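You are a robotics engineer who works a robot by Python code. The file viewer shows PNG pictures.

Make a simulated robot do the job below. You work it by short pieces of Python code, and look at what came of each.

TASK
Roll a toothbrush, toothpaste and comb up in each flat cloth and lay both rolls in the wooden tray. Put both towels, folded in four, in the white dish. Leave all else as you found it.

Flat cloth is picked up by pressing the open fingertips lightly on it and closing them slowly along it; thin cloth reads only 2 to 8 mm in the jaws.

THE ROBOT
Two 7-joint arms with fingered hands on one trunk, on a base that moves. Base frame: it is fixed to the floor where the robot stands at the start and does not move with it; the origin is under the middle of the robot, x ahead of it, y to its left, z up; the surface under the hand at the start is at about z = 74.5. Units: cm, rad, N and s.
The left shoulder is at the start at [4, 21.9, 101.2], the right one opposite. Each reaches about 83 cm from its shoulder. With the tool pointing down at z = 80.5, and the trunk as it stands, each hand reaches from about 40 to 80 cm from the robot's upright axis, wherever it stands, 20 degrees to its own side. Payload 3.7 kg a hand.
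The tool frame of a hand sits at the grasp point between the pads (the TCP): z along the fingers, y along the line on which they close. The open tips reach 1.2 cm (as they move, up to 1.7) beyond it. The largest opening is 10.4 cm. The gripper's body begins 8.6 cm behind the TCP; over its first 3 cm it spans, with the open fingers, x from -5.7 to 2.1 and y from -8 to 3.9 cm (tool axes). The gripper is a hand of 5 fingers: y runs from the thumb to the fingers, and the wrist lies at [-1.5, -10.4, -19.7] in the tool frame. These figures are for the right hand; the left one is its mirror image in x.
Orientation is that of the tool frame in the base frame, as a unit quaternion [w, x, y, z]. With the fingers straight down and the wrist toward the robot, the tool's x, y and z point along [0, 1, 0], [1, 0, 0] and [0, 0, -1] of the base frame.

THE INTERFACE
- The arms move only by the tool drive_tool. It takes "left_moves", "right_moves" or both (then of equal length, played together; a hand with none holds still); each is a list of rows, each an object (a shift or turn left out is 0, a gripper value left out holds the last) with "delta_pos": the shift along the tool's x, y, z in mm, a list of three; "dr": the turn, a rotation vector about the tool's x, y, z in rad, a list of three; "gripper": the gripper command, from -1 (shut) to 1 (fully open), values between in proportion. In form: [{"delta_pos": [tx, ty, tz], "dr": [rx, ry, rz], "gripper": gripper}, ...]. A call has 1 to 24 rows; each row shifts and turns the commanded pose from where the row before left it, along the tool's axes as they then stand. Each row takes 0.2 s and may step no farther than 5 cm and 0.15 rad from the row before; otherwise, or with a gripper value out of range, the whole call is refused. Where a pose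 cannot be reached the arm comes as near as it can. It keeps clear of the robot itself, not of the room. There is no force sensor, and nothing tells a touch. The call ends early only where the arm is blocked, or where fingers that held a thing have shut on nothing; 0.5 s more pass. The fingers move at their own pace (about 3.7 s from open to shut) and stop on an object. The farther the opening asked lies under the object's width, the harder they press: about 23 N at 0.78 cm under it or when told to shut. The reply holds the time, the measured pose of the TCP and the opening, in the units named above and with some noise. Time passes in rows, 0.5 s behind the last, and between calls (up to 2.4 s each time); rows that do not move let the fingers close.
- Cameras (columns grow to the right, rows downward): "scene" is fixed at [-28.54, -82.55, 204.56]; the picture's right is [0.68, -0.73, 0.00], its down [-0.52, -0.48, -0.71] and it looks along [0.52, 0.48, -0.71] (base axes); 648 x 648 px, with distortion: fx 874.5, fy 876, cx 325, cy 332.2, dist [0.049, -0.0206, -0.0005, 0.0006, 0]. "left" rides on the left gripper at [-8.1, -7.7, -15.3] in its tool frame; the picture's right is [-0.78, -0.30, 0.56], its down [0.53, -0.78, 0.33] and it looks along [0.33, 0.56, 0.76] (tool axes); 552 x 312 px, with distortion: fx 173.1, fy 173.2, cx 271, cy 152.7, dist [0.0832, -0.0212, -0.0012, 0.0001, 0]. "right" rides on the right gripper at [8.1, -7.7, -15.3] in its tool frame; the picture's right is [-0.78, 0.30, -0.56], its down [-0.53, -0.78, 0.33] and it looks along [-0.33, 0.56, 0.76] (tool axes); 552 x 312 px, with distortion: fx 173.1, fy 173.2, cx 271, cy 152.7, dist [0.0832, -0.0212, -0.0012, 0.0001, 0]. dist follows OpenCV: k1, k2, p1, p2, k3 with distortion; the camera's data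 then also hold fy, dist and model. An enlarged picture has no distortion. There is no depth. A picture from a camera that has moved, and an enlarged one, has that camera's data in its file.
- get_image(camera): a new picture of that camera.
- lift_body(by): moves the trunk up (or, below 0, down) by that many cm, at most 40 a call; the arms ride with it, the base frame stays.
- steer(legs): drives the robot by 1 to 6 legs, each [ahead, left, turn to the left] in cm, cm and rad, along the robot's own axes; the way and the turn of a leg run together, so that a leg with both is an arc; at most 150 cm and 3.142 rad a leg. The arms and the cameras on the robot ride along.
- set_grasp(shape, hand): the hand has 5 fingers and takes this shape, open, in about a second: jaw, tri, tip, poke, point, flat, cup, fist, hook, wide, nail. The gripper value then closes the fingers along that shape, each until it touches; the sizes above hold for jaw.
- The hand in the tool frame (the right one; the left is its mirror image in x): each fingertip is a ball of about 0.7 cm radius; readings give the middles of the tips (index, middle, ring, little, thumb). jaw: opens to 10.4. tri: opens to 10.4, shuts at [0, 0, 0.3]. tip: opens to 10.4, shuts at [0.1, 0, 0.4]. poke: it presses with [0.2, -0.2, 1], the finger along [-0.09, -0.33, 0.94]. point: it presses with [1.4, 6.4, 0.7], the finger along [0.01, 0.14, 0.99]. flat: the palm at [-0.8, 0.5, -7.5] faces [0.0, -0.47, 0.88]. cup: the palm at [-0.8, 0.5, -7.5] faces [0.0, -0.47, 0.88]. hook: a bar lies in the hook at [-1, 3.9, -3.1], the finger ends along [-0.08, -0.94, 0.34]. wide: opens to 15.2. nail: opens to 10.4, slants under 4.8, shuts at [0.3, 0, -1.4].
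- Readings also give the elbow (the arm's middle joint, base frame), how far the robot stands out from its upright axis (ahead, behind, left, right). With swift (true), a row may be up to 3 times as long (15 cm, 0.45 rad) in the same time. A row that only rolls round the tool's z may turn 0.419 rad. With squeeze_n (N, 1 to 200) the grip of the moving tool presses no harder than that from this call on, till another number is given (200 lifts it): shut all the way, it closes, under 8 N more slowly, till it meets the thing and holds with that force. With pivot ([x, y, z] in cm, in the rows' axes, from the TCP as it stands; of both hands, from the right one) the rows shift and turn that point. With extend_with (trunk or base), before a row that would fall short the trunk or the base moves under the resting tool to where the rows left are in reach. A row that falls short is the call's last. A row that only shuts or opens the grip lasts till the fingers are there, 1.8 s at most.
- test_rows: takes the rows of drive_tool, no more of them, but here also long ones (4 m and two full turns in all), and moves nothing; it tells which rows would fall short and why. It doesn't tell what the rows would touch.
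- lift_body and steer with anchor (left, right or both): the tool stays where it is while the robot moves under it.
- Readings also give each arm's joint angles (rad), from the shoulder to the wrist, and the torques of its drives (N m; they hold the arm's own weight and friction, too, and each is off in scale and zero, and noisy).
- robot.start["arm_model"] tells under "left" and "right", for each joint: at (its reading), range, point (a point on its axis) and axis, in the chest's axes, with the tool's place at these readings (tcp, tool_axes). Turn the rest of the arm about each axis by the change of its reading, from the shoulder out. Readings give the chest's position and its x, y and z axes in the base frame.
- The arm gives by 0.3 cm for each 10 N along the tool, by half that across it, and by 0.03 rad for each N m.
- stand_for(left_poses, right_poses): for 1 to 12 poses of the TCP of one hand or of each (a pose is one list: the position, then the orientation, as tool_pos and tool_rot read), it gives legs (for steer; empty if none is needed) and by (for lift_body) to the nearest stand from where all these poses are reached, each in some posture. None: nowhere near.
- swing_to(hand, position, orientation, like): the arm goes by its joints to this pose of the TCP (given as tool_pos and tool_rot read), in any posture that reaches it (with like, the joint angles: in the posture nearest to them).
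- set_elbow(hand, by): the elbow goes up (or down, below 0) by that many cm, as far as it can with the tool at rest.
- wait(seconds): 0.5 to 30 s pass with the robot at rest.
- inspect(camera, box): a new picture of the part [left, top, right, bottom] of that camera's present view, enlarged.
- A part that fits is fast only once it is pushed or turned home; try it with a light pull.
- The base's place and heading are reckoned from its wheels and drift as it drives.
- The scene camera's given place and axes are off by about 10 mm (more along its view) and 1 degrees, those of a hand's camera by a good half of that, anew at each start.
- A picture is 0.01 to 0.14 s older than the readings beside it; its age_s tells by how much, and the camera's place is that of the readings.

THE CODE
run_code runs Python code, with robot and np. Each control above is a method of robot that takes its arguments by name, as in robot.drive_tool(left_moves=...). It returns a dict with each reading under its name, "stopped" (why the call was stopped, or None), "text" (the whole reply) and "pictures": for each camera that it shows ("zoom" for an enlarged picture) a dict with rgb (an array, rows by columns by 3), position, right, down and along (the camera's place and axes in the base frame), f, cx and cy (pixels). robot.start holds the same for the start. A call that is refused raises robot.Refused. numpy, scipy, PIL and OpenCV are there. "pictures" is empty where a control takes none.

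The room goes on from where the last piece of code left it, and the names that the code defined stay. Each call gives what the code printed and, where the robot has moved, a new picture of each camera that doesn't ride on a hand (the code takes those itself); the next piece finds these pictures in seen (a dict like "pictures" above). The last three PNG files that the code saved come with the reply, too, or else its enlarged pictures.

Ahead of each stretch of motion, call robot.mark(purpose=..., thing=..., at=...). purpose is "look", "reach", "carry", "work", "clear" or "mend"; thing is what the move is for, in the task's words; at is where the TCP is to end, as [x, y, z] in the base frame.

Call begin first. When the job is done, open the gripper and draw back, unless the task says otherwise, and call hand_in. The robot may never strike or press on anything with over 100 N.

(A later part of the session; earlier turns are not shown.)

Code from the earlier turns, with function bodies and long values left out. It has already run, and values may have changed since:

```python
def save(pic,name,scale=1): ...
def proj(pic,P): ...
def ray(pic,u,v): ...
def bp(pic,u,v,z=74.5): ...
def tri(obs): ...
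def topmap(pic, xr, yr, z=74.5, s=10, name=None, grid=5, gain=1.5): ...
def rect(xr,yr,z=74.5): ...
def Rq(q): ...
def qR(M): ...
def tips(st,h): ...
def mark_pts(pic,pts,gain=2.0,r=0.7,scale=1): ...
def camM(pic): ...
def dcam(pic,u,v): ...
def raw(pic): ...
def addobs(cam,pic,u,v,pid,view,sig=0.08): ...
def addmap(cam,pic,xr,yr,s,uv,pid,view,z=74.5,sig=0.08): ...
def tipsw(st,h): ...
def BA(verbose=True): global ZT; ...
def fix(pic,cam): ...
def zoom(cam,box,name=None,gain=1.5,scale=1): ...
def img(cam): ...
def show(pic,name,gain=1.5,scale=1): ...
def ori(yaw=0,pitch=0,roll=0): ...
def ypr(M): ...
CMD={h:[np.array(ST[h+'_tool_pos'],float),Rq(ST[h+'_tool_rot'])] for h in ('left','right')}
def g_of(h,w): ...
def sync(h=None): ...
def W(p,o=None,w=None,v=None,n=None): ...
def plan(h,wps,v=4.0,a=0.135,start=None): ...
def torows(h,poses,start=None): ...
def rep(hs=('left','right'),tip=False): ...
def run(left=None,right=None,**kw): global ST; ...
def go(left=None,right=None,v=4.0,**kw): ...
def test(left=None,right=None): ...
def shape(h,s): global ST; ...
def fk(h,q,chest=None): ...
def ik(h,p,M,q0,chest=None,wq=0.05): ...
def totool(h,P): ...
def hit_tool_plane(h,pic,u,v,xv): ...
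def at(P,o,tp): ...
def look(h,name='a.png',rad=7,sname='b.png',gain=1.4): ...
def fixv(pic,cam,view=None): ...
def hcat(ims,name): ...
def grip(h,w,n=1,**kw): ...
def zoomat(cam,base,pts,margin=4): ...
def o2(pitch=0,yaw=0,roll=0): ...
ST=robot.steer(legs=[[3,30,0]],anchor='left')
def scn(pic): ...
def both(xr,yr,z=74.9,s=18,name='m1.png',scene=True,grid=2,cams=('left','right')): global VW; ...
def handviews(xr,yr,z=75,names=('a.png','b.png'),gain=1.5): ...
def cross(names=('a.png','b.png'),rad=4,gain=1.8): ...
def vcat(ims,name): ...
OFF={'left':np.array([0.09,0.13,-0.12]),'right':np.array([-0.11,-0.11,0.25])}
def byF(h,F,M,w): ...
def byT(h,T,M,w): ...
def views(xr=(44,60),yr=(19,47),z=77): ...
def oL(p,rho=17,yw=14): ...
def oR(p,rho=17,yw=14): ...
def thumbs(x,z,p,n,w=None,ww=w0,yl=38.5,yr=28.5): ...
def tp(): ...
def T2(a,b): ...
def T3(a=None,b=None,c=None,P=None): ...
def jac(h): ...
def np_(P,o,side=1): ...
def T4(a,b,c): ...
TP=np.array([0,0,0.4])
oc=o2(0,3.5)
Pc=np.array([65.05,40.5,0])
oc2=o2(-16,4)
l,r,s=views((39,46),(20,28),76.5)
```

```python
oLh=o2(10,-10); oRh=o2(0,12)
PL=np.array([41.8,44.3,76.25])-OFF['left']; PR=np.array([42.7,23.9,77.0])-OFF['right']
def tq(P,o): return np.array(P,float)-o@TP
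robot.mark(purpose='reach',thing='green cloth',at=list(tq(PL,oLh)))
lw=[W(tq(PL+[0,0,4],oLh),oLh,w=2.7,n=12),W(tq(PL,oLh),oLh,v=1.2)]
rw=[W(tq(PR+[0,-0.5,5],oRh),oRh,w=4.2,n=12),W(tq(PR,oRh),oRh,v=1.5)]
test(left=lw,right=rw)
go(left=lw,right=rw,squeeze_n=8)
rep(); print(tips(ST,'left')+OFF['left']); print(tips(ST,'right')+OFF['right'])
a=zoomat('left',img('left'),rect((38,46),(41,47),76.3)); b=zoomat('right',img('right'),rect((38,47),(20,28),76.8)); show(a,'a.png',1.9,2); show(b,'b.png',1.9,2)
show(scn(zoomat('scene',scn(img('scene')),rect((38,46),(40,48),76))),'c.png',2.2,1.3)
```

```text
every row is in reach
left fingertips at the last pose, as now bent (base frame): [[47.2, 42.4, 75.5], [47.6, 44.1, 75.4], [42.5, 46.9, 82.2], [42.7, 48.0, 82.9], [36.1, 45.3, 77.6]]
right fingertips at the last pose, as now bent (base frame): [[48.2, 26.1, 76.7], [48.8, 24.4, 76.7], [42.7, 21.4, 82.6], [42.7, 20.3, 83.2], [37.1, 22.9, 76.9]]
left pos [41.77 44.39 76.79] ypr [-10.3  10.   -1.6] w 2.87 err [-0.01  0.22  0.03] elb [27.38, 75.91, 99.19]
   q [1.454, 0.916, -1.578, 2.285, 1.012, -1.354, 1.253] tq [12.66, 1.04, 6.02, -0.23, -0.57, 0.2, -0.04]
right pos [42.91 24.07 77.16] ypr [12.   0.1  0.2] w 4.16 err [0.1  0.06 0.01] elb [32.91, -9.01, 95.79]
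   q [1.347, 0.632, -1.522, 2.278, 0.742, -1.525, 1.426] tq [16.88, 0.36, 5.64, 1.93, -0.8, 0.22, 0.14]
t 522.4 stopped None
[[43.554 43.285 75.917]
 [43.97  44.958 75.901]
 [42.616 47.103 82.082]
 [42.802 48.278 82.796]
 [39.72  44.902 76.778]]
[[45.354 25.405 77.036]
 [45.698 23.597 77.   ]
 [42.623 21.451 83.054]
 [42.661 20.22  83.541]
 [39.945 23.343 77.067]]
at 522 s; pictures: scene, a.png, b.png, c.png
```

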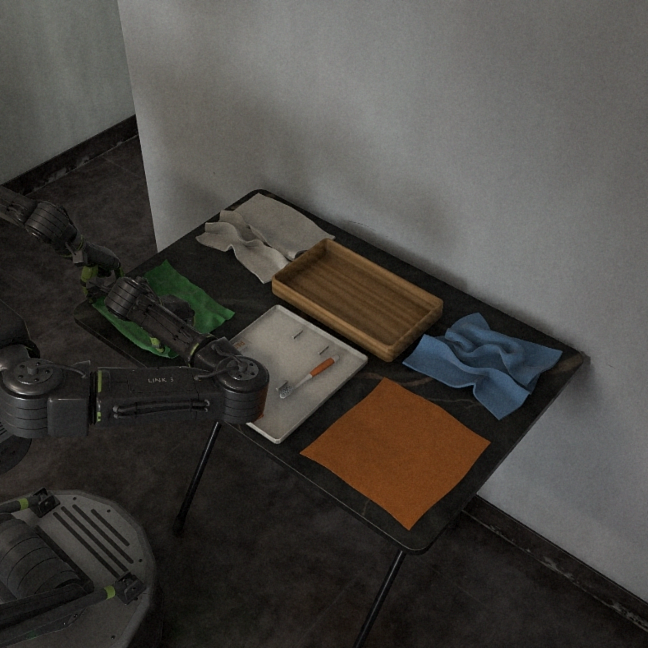

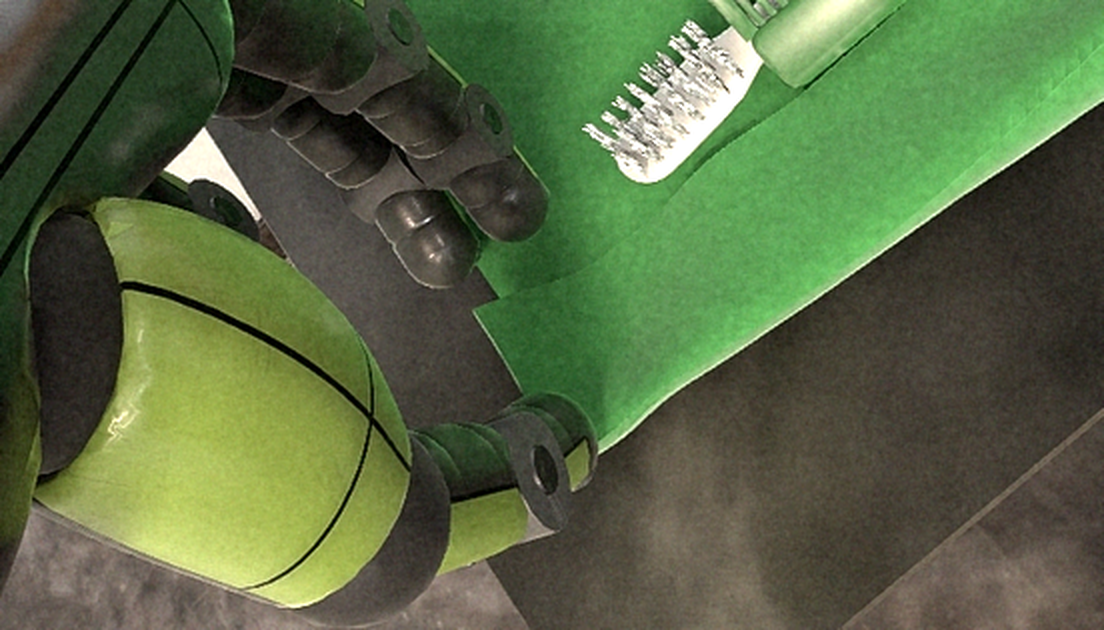

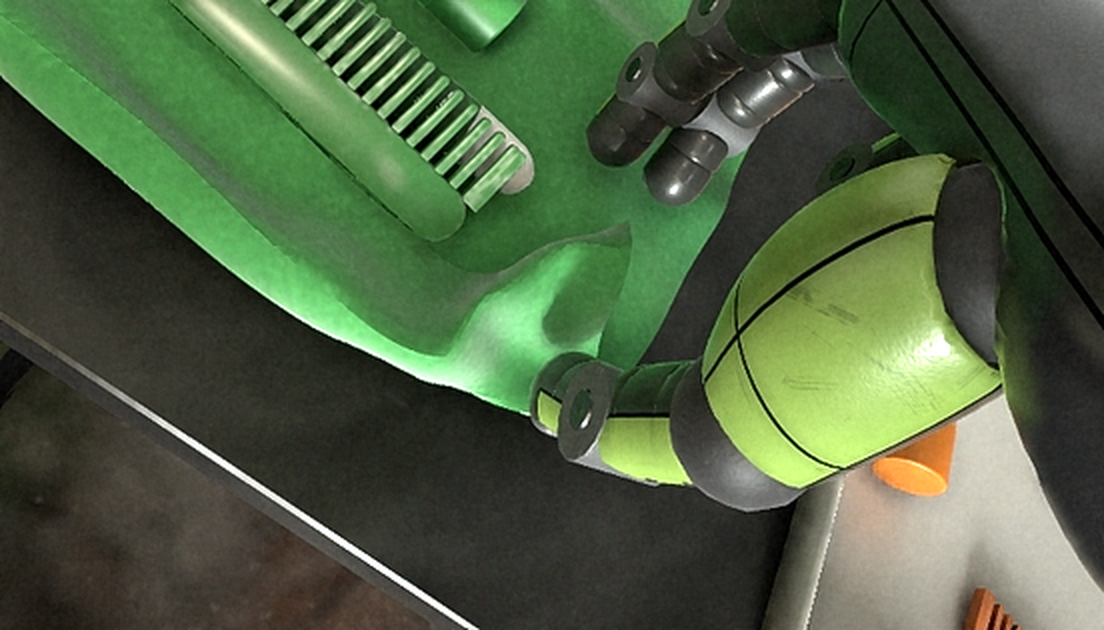

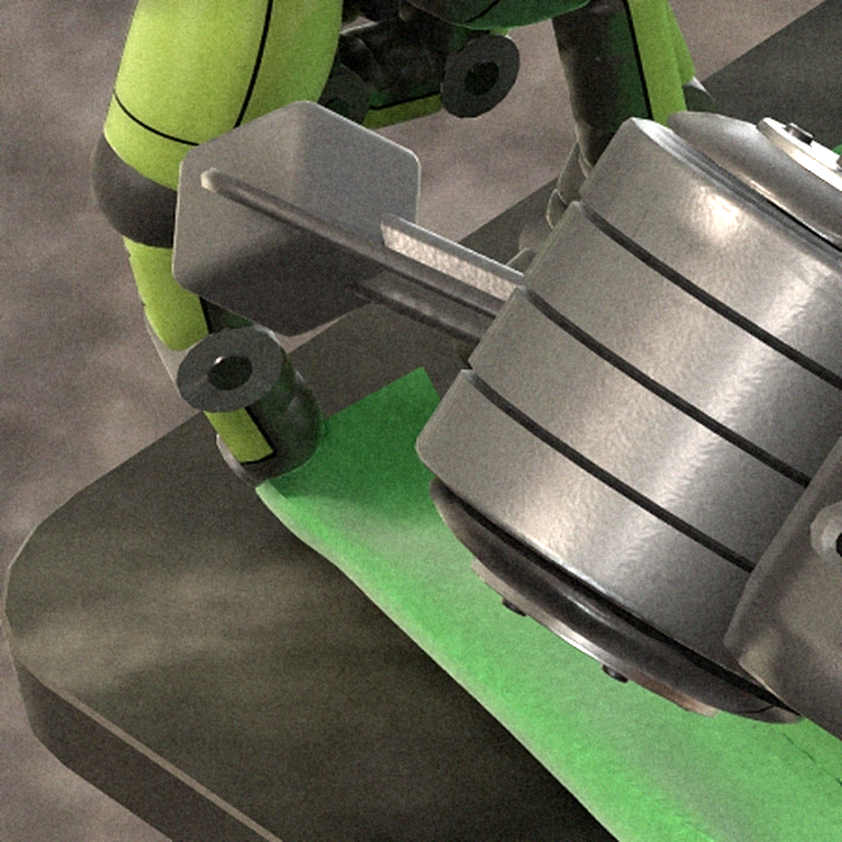

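```python
robot.mark(purpose='work',thing='green cloth',at=[41.5,34,79.5])
pl=tq(PL+[-0.1,-0.65,-0.2],oLh); pr=tq(PR+[-0.1,0.2,0],oRh)
go(left=[W(pl,oLh,n=1),W(None,w=0,n=7)],right=[W(pr,oRh,w=0,n=1),W(None,n=7)],squeeze_n=9)
print(ST['left_grip_width'],ST['right_grip_width'])
go(left=[W(pl+[-1.5,0,2.3],o2(0,-10),n=3)],right=[W(pr+[-2.2,-0.3,1.5],oRh,n=3)])
rep()
l,r,s=views((38,50),(20,47),77)
```

```text
0.0 0.0
left pos [40.22 43.64 78.88] ypr [-10.1  -0.1   0.2] w 0.0 err [0.04 0.12 0.02] elb [27.21, 76.09, 99.09]
   q [1.449, 0.927, -1.574, 2.466, 0.808, -1.443, 1.405] tq [11.4, 0.29, 5.57, -0.08, -0.7, -0.03, 0.0]
right pos [40.55 23.88 78.62] ypr [12.1 -0.   0.2] w 0.0 err [ 0.04 -0.03 -0.03] elb [32.97, -9.01, 96.31]
   q [1.363, 0.634, -1.496, 2.365, 0.773, -1.6, 1.473] tq [15.97, 0.17, 5.28, 1.17, -0.71, 0.1, 0.18]
t 528.3 stopped None
at 532 s; pictures: scene, a.png, b.png, c.png
```

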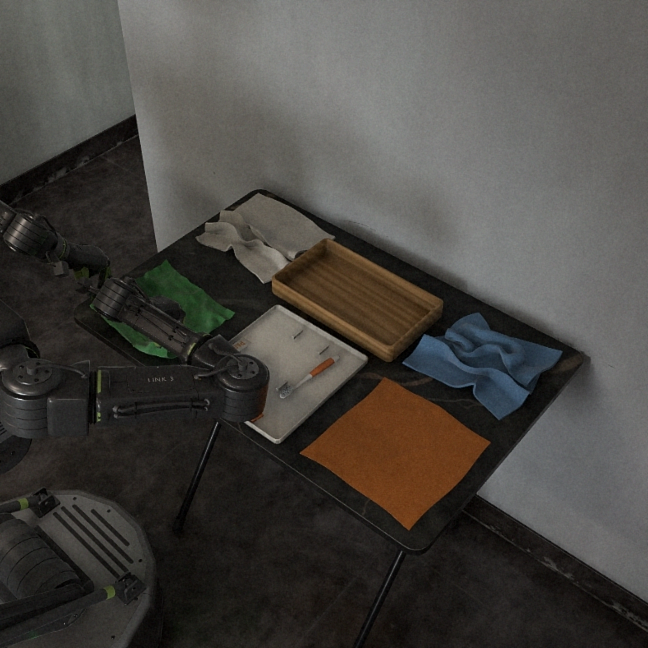

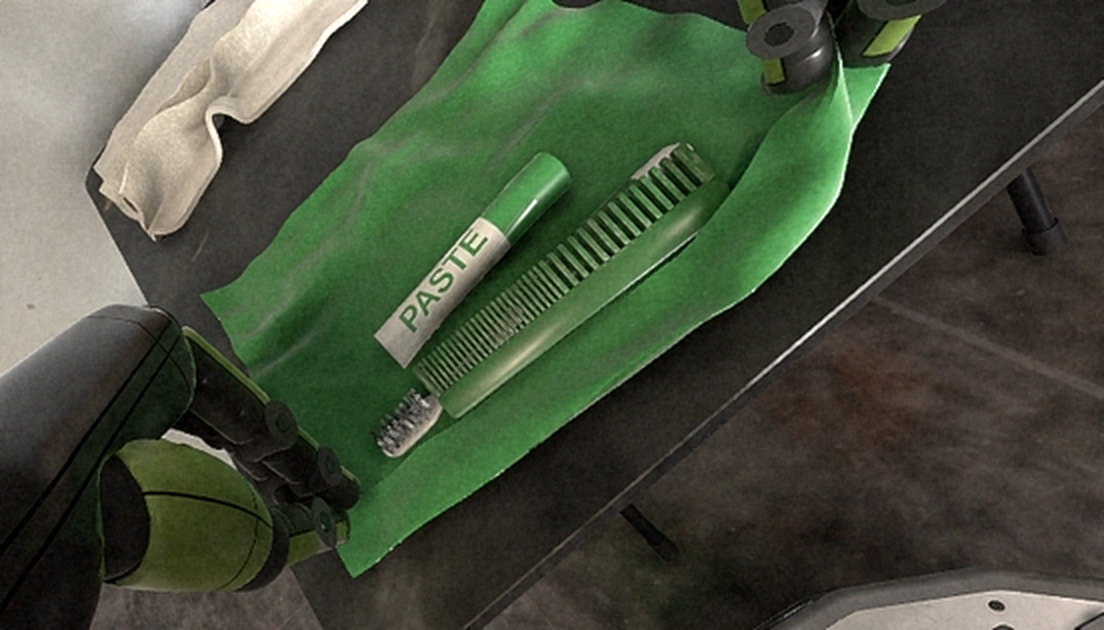

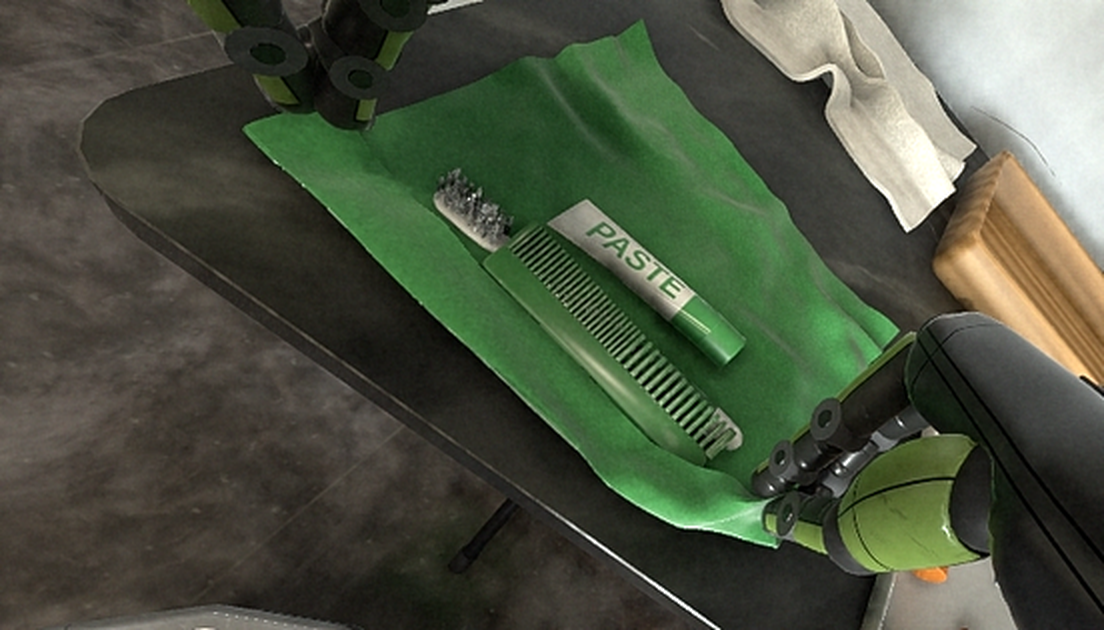

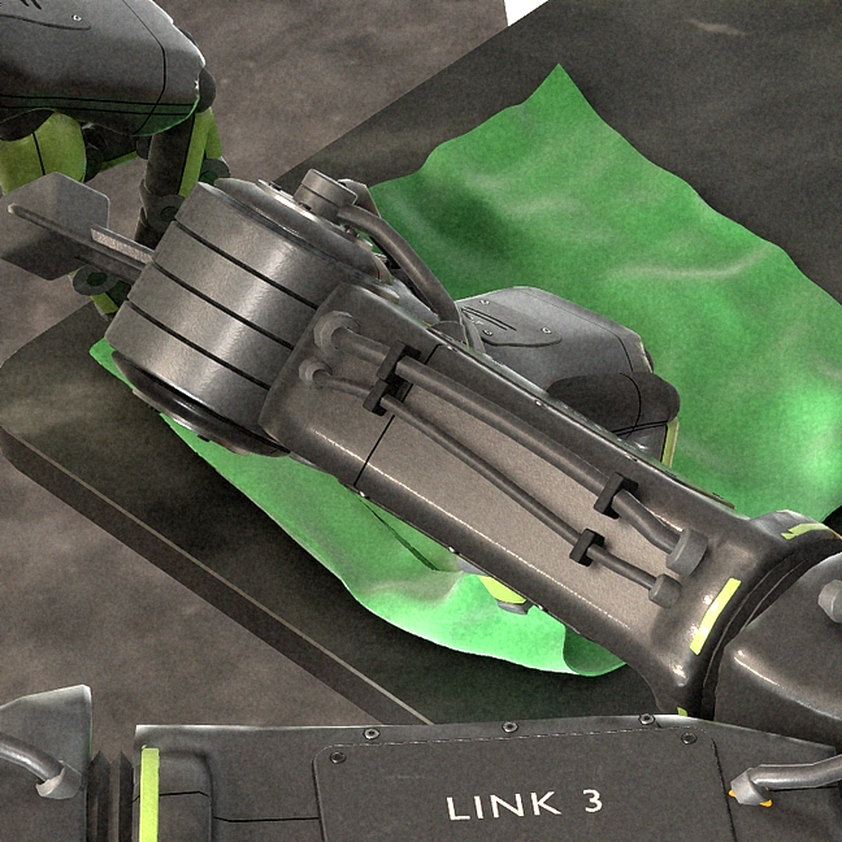

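```python
oLh=o2(0,-8)
PL=np.array([39.75,43.3,0])
robot.mark(purpose='mend',thing='green cloth',at=[39.75,43.3,76])
go(left=[W(PL+[0,0,78.6],oLh,w=2.6,n=4),W(PL+[0,0,75.95],oLh,v=1.0)])
print(ST['left_tool_pos']-CMD['left'][0],ST['left_joint torques'],ST['left_grip_width']); print(tips(ST,'left')+OFF['left'])
a=zoomat('left',img('left'),rect((36,45),(40,47),76)); show(a,'a.png',1.9,2)
b=zoomat('right',img('right'),rect((36,45),(38,47),76)); show(b,'b.png',1.9,2)
```

```text
[-0.04  0.12  0.08] [10.67, 1.09, 4.43, 0.2, -0.46, -0.05, -0.02] 2.56
[[41.699 42.537 75.535]
 [41.884 44.137 75.482]
 [39.392 46.116 81.568]
 [39.47  47.183 82.173]
 [37.781 43.836 75.582]]
at 535 s; pictures: scene, a.png, b.png
```

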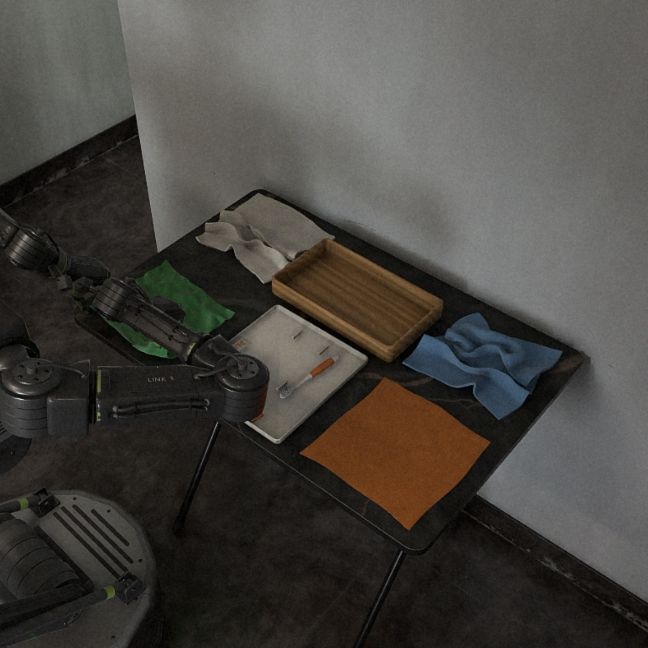

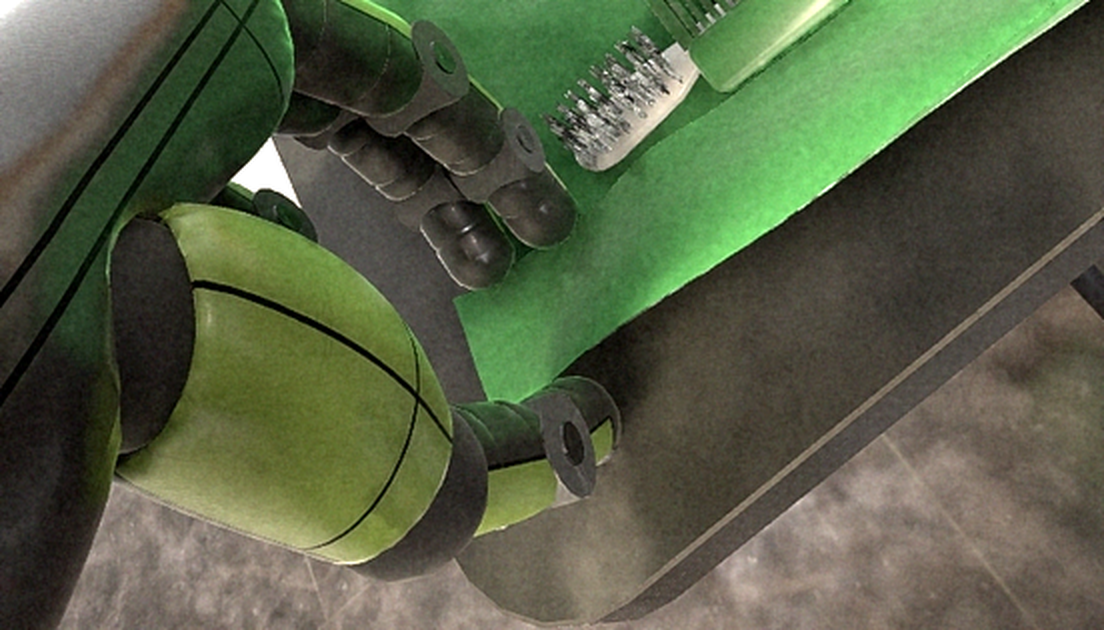

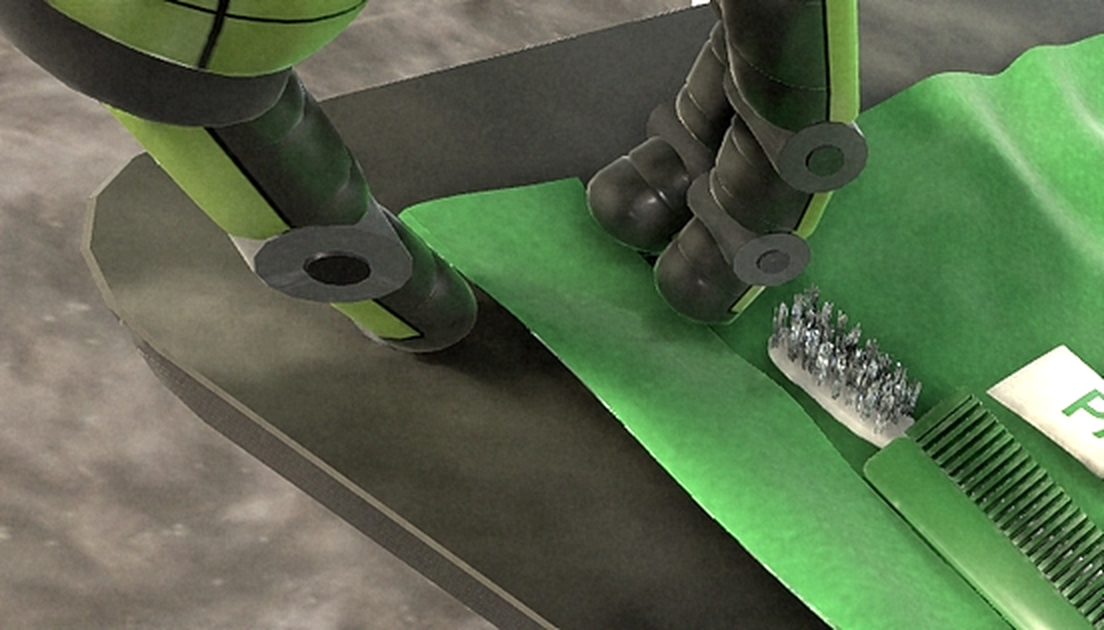

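```python
go(left=[W(PL+[-0.35,0,76.55],oLh,n=1),W(PL+[-0.7,0,76.0],oLh,n=1),W(None,w=0,n=6)],squeeze_n=9)
print(ST['left_grip_width'],ST['left_tool_pos']-CMD['left'][0])
robot.mark(purpose='work',thing='green cloth',at=[40,34,80])
go(left=[W((39.8,43.3,78.6),oLh,n=3)],right=[W((39.0,23.6,79.6),oRh,n=3)])
rep()
l,r,s=views((37,50),(20,47),77)
```

```text
0.0 [0.02 0.13 0.09]
left pos [39.84 43.44 78.65] ypr [-8.2 -0.1  0.3] w 0.0 err [0.04 0.14 0.05] elb [27.81, 75.57, 98.91]
   q [1.442, 0.901, -1.581, 2.478, 0.789, -1.489, 1.461] tq [11.48, 1.05, 5.28, -0.26, -0.82, 0.02, -0.02]
right pos [39.1  23.6  79.64] ypr [12.1  0.1  0.2] w 0.0 err [0.1  0.   0.04] elb [32.98, -9.09, 96.7]
   q [1.375, 0.635, -1.477, 2.421, 0.803, -1.644, 1.503] tq [15.39, -0.88, 5.0, 1.39, -0.8, -0.04, 0.2]
t 539.5 stopped None
at 540 s; pictures: scene, a.png, b.png, c.png
```

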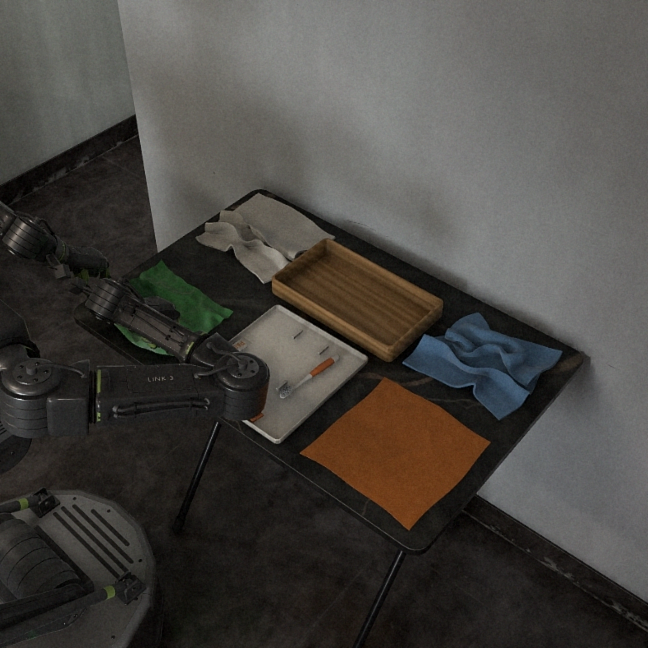

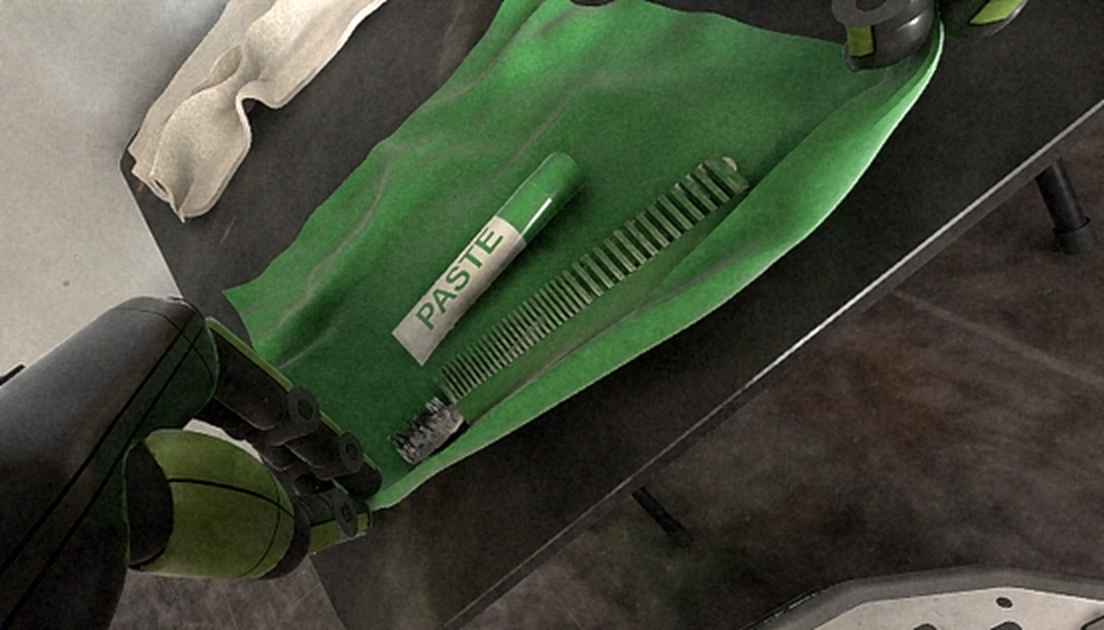

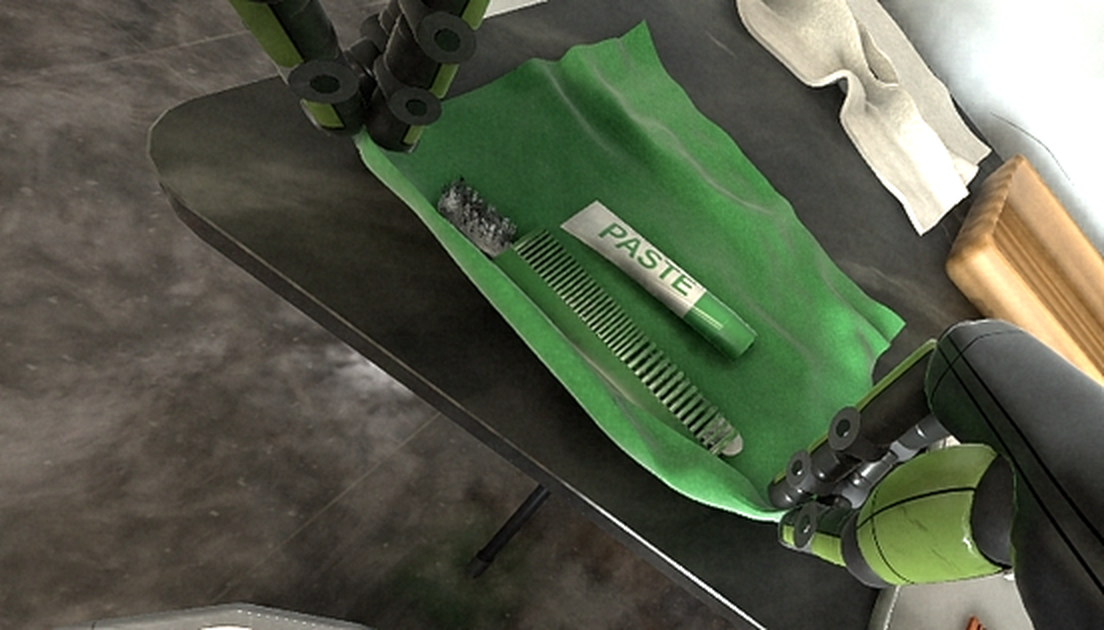

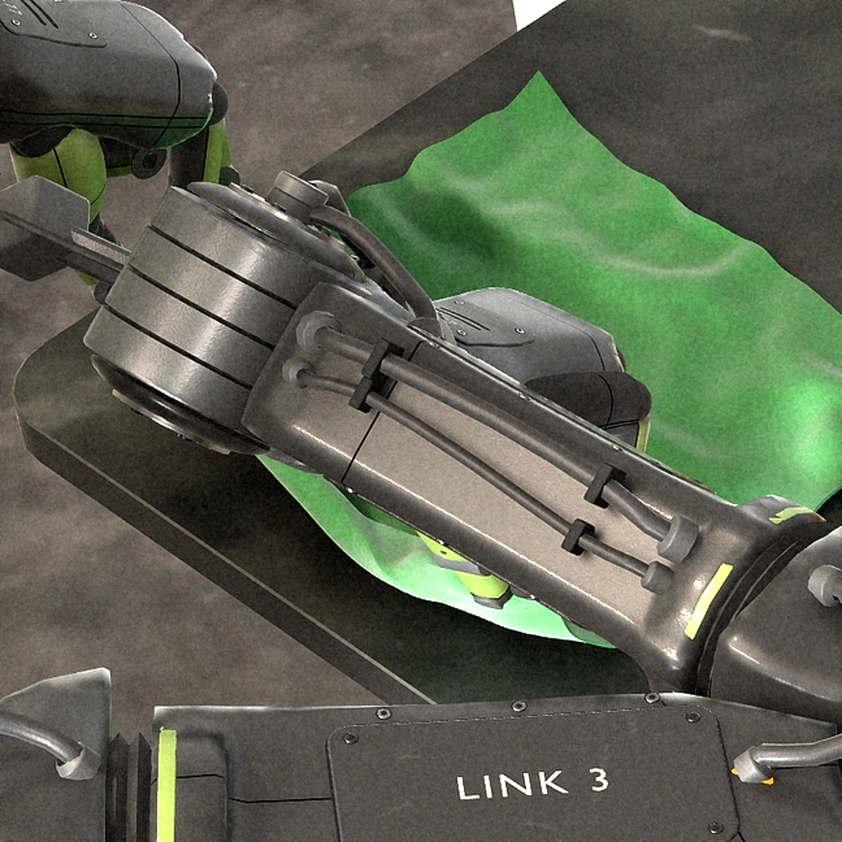

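```python
robot.mark(purpose='work',thing='green cloth',at=[44,33.5,81])
go(left=[W((41.3,43.6,79.8),oLh,n=2),W((44.0,43.7,80.3),oLh,n=3)],right=[W((41.0,23.0,81.6),oRh,n=2),W((44.3,22.9,82.2),oRh,n=3)])
rep()
l,r,s=views((39,52),(20,47),77.5)
```

```text
left pos [44.04 43.78 80.38] ypr [-8.2 -0.1  0.3] w 0.0 err [0.04 0.08 0.08] elb [28.0, 75.41, 99.89]
   q [1.484, 0.894, -1.534, 2.34, 0.88, -1.426, 1.34] tq [12.28, 1.24, 5.81, -0.46, -0.9, -0.03, -0.05]
right pos [44.45 22.88 82.23] ypr [12.1  0.1  0.1] w 0.0 err [ 0.15 -0.02  0.03] elb [32.8, -10.0, 98.71]
   q [1.445, 0.667, -1.421, 2.257, 0.909, -1.545, 1.342] tq [16.63, 0.02, 5.6, 0.9, -0.87, 0.01, 0.19]
t 541.5 stopped None
at 541 s; pictures: scene, a.png, b.png, c.png
```

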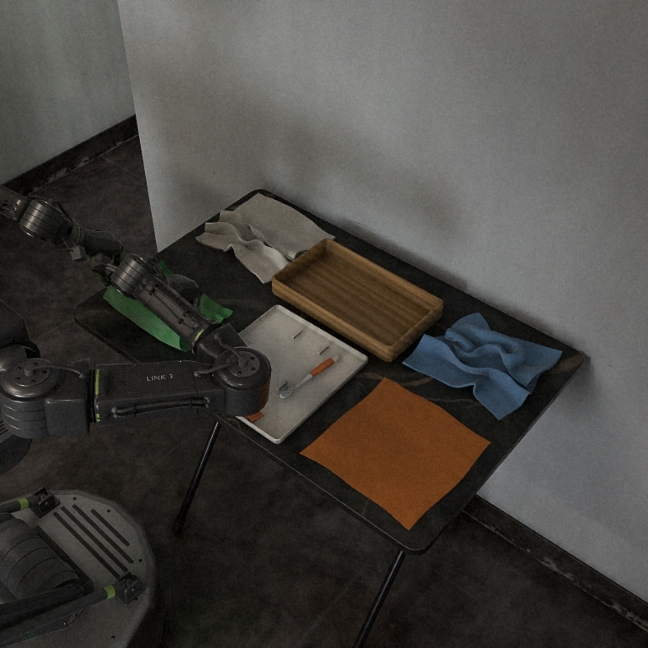

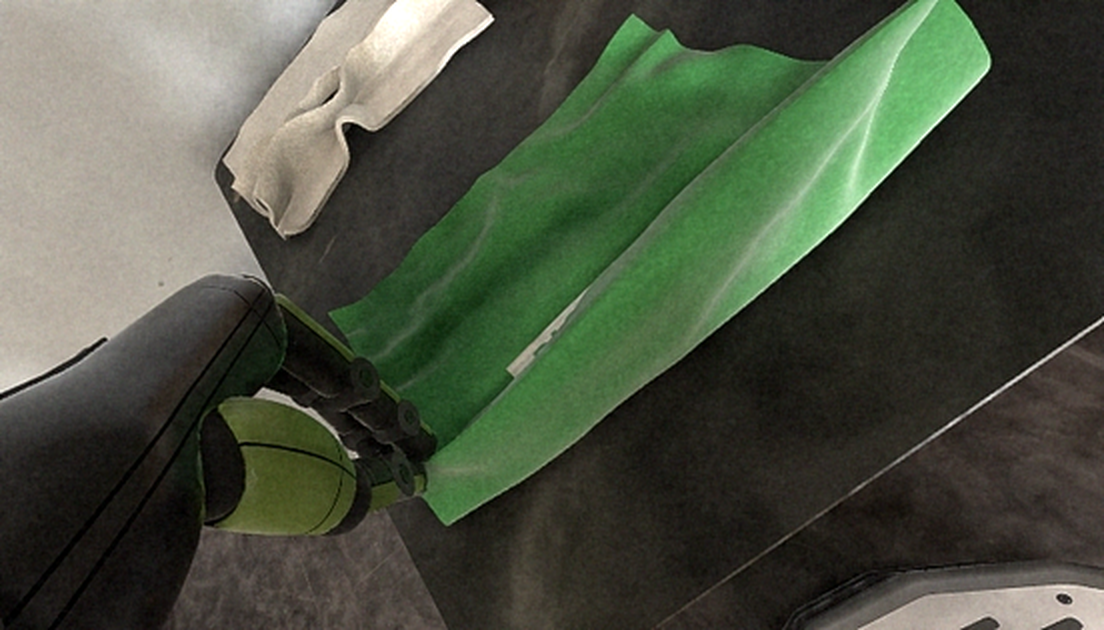

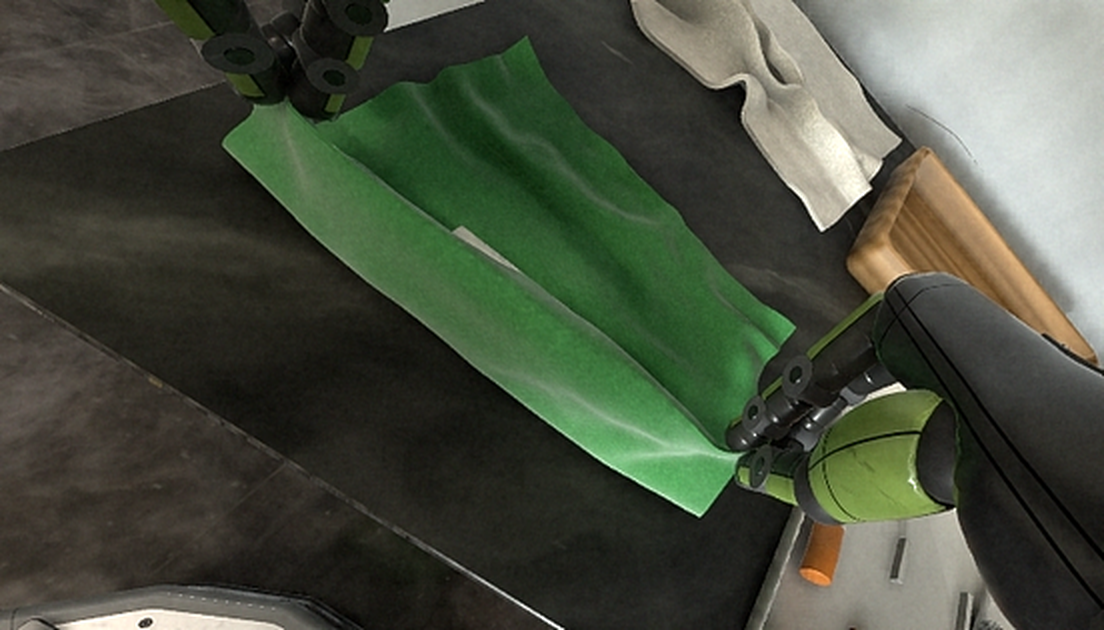

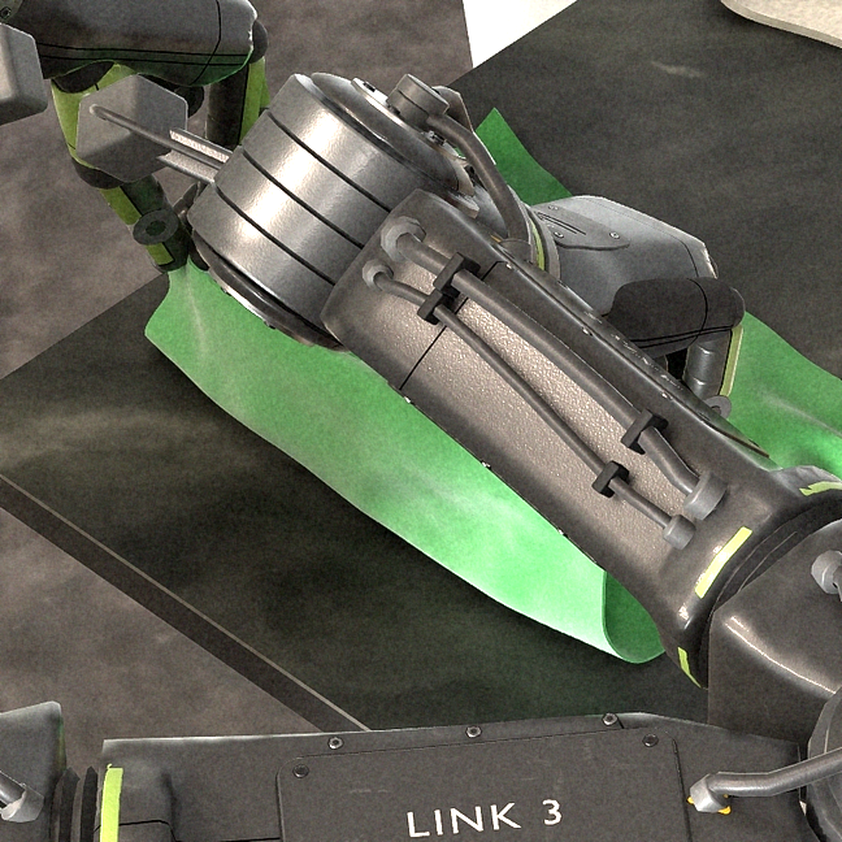

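```python
L2,R2,s2=views((39,61),(18,48),77)
print(ST['left_tool_pos'],ST['right_tool_pos'],ST['left_grip_width'],ST['right_grip_width'])
```

```text
[44.04, 43.78, 80.38] [44.45, 22.88, 82.23] 0.0 0.0
at 541 s; pictures: a.png, b.png, c.png
```

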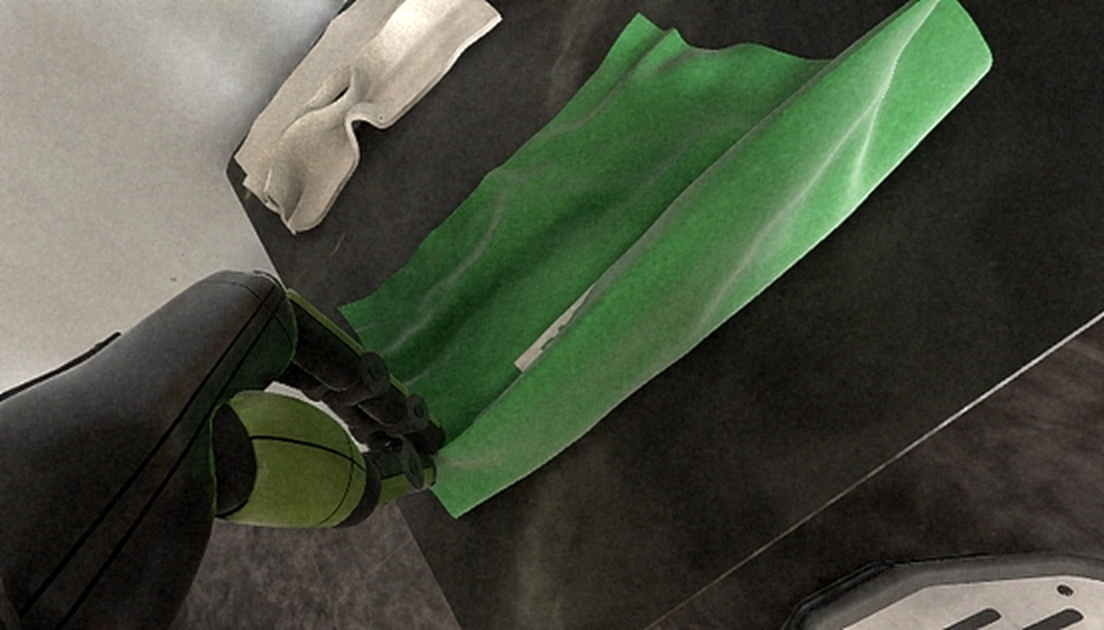

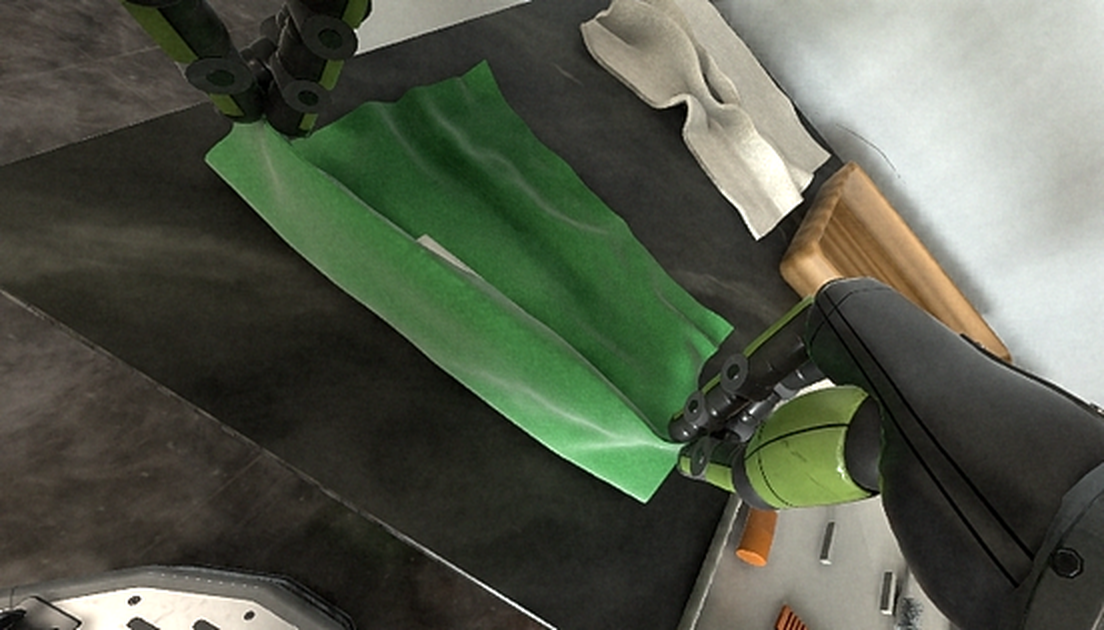

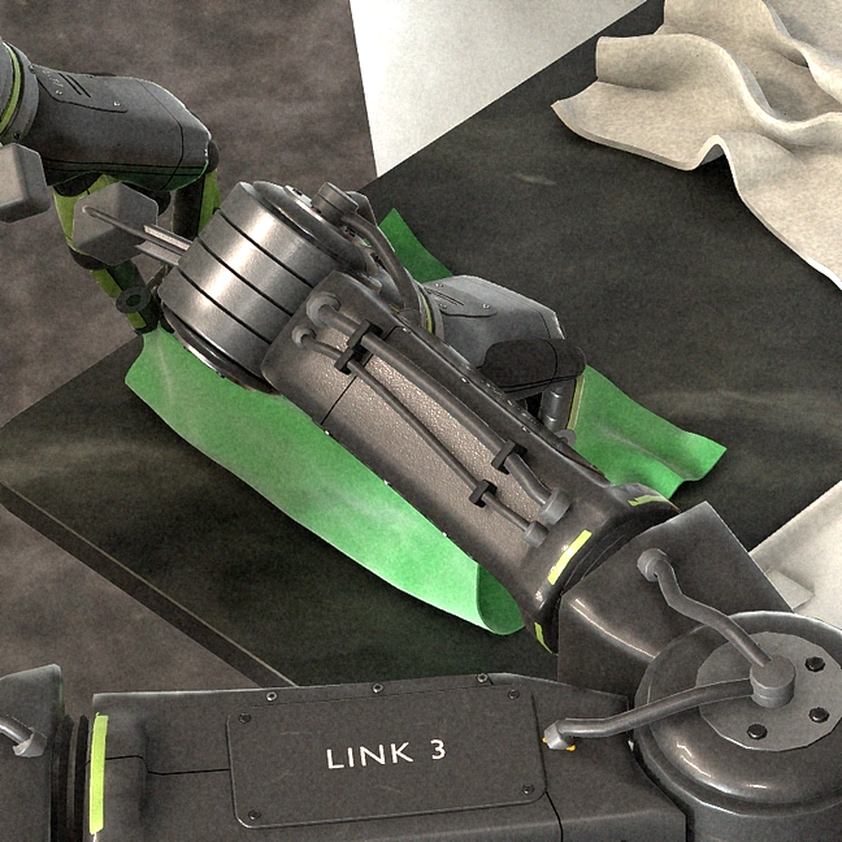

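```python
robot.mark(purpose='work',thing='green cloth',at=[46.8,43.7,78.6])
go(left=[W((46.6,43.7,79.0),n=4)],right=[W((48.3,22.9,79.6),n=4)])
rep()
L2,R2,s2=views((39,61),(18,48),77)
```

```text
left pos [46.59 43.8  79.05] ypr [-8.2 -0.1  0.3] w 0.0 err [-0.01  0.1   0.05] elb [28.5, 74.91, 99.6]
   q [1.47, 0.871, -1.567, 2.243, 0.852, -1.358, 1.3] tq [13.13, 1.33, 6.14, -0.21, -0.87, -0.01, -0.05]
right pos [48.41 22.88 79.66] ypr [12.1  0.1  0.2] w 0.0 err [ 0.11 -0.02  0.06] elb [32.79, -9.6, 97.39]
   q [1.396, 0.653, -1.456, 2.11, 0.846, -1.433, 1.255] tq [18.37, 1.04, 6.02, 1.19, -0.89, 0.01, 0.18]
t 542.8 stopped None
at 543 s; pictures: scene, a.png, b.png, c.png
```

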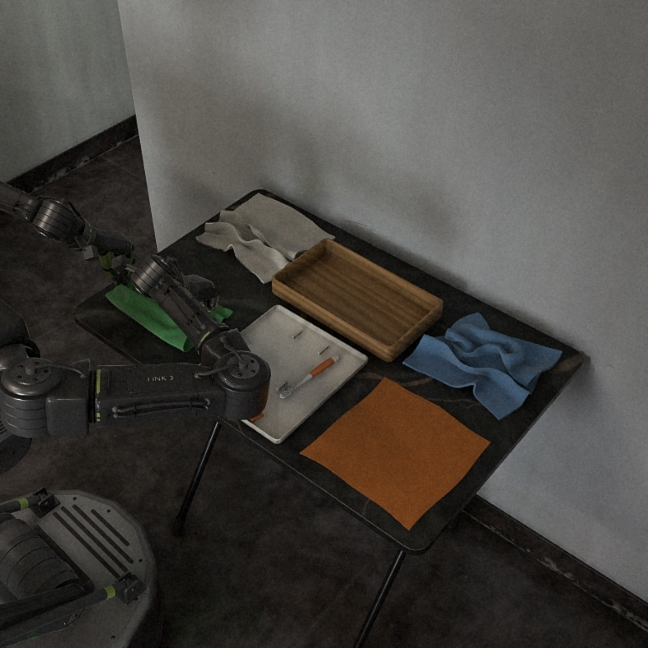

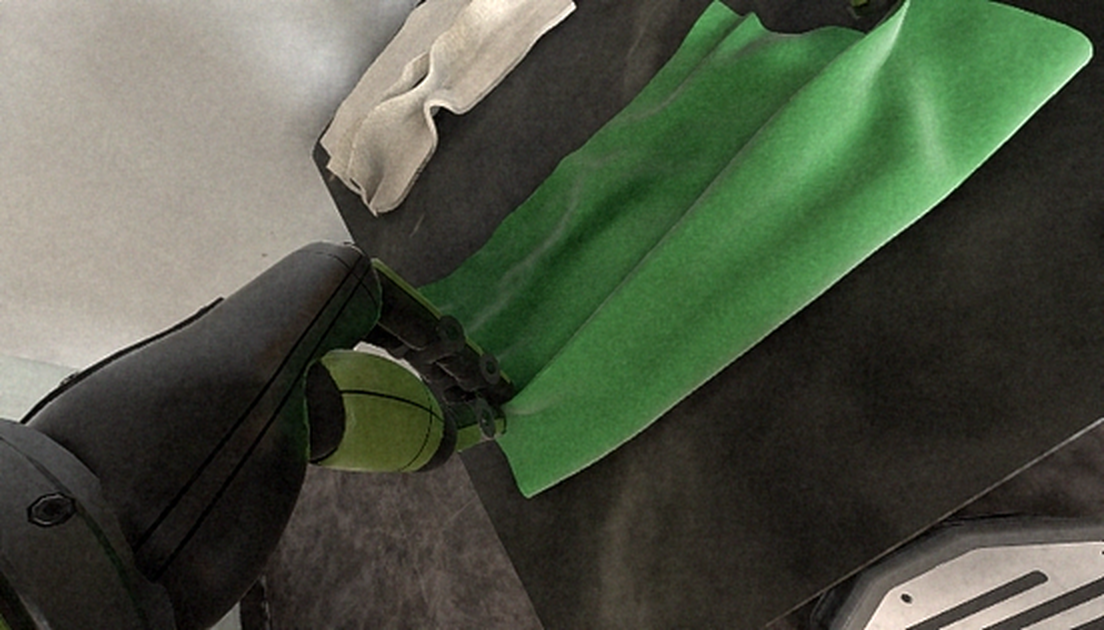

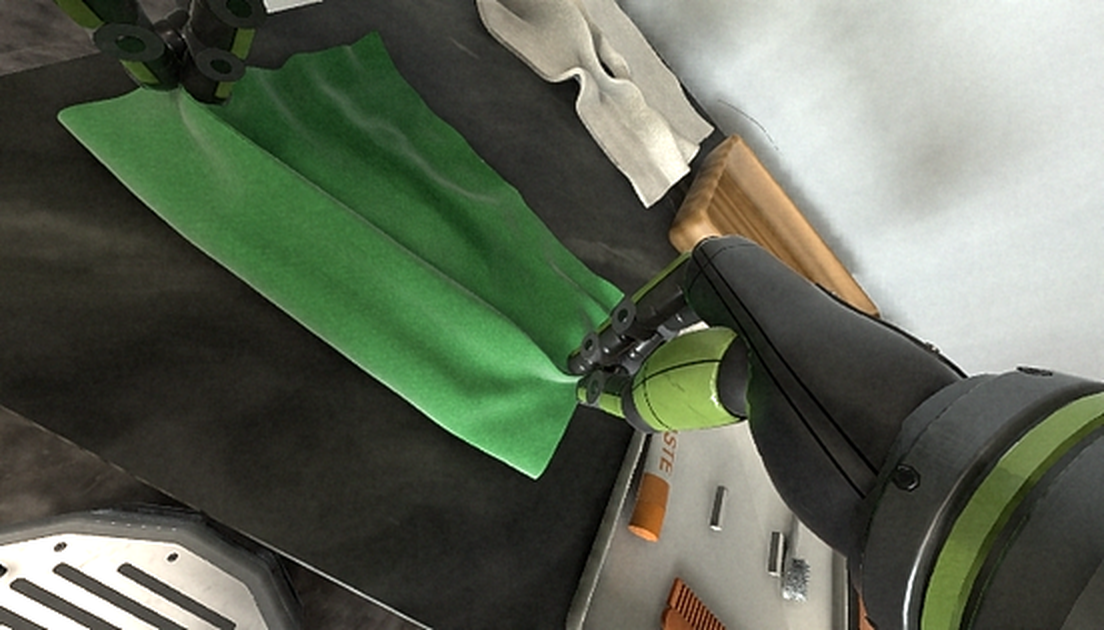

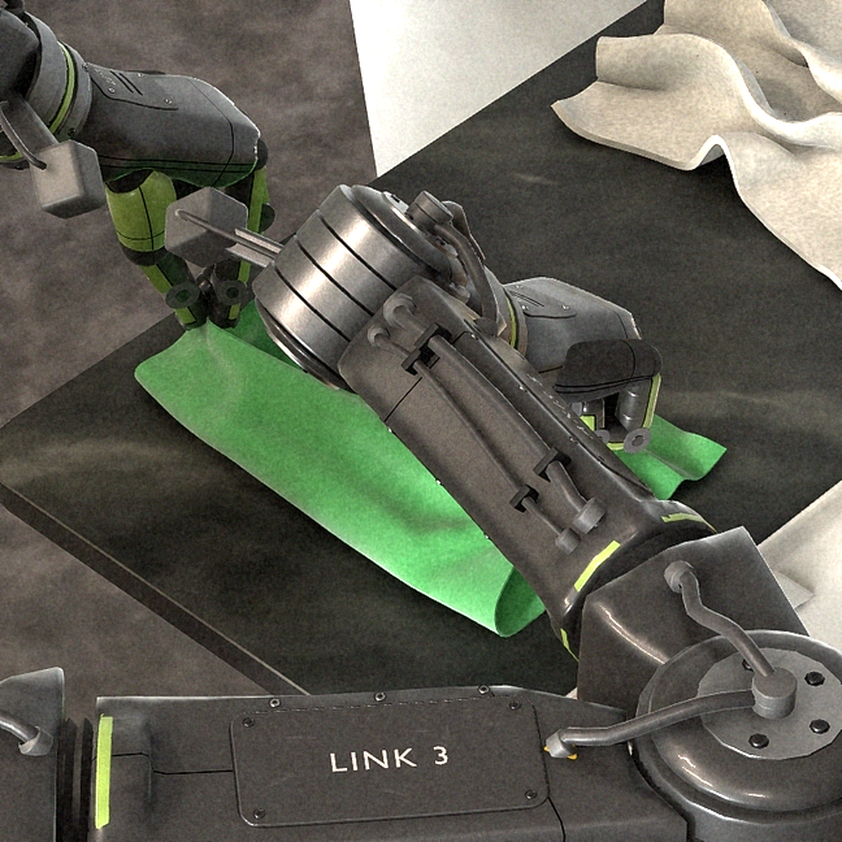

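```python
both((38,62),(18,48),z=75.8,s=16,name='m1.png')
print(T3(a=(528,495),b=(60,115),c=(137,373)))
print(T3(a=(1090,50),b=(540,476),c=(500,633)))
print(T3(a=(718,3),c=(726,449)))
print(T3(b=(377,33)) if False else '')
```

```text
(array([43.  , 45.13, 76.07]), array([0.06, 0.2 , 0.17]))
(array([43.97, 20.63, 75.67]), array([0.38, 0.41, 0.23]))
(array([58.29, 21.7 , 75.75]), array([0.04, 0.04]))
at 543 s; pictures: m1.png
```

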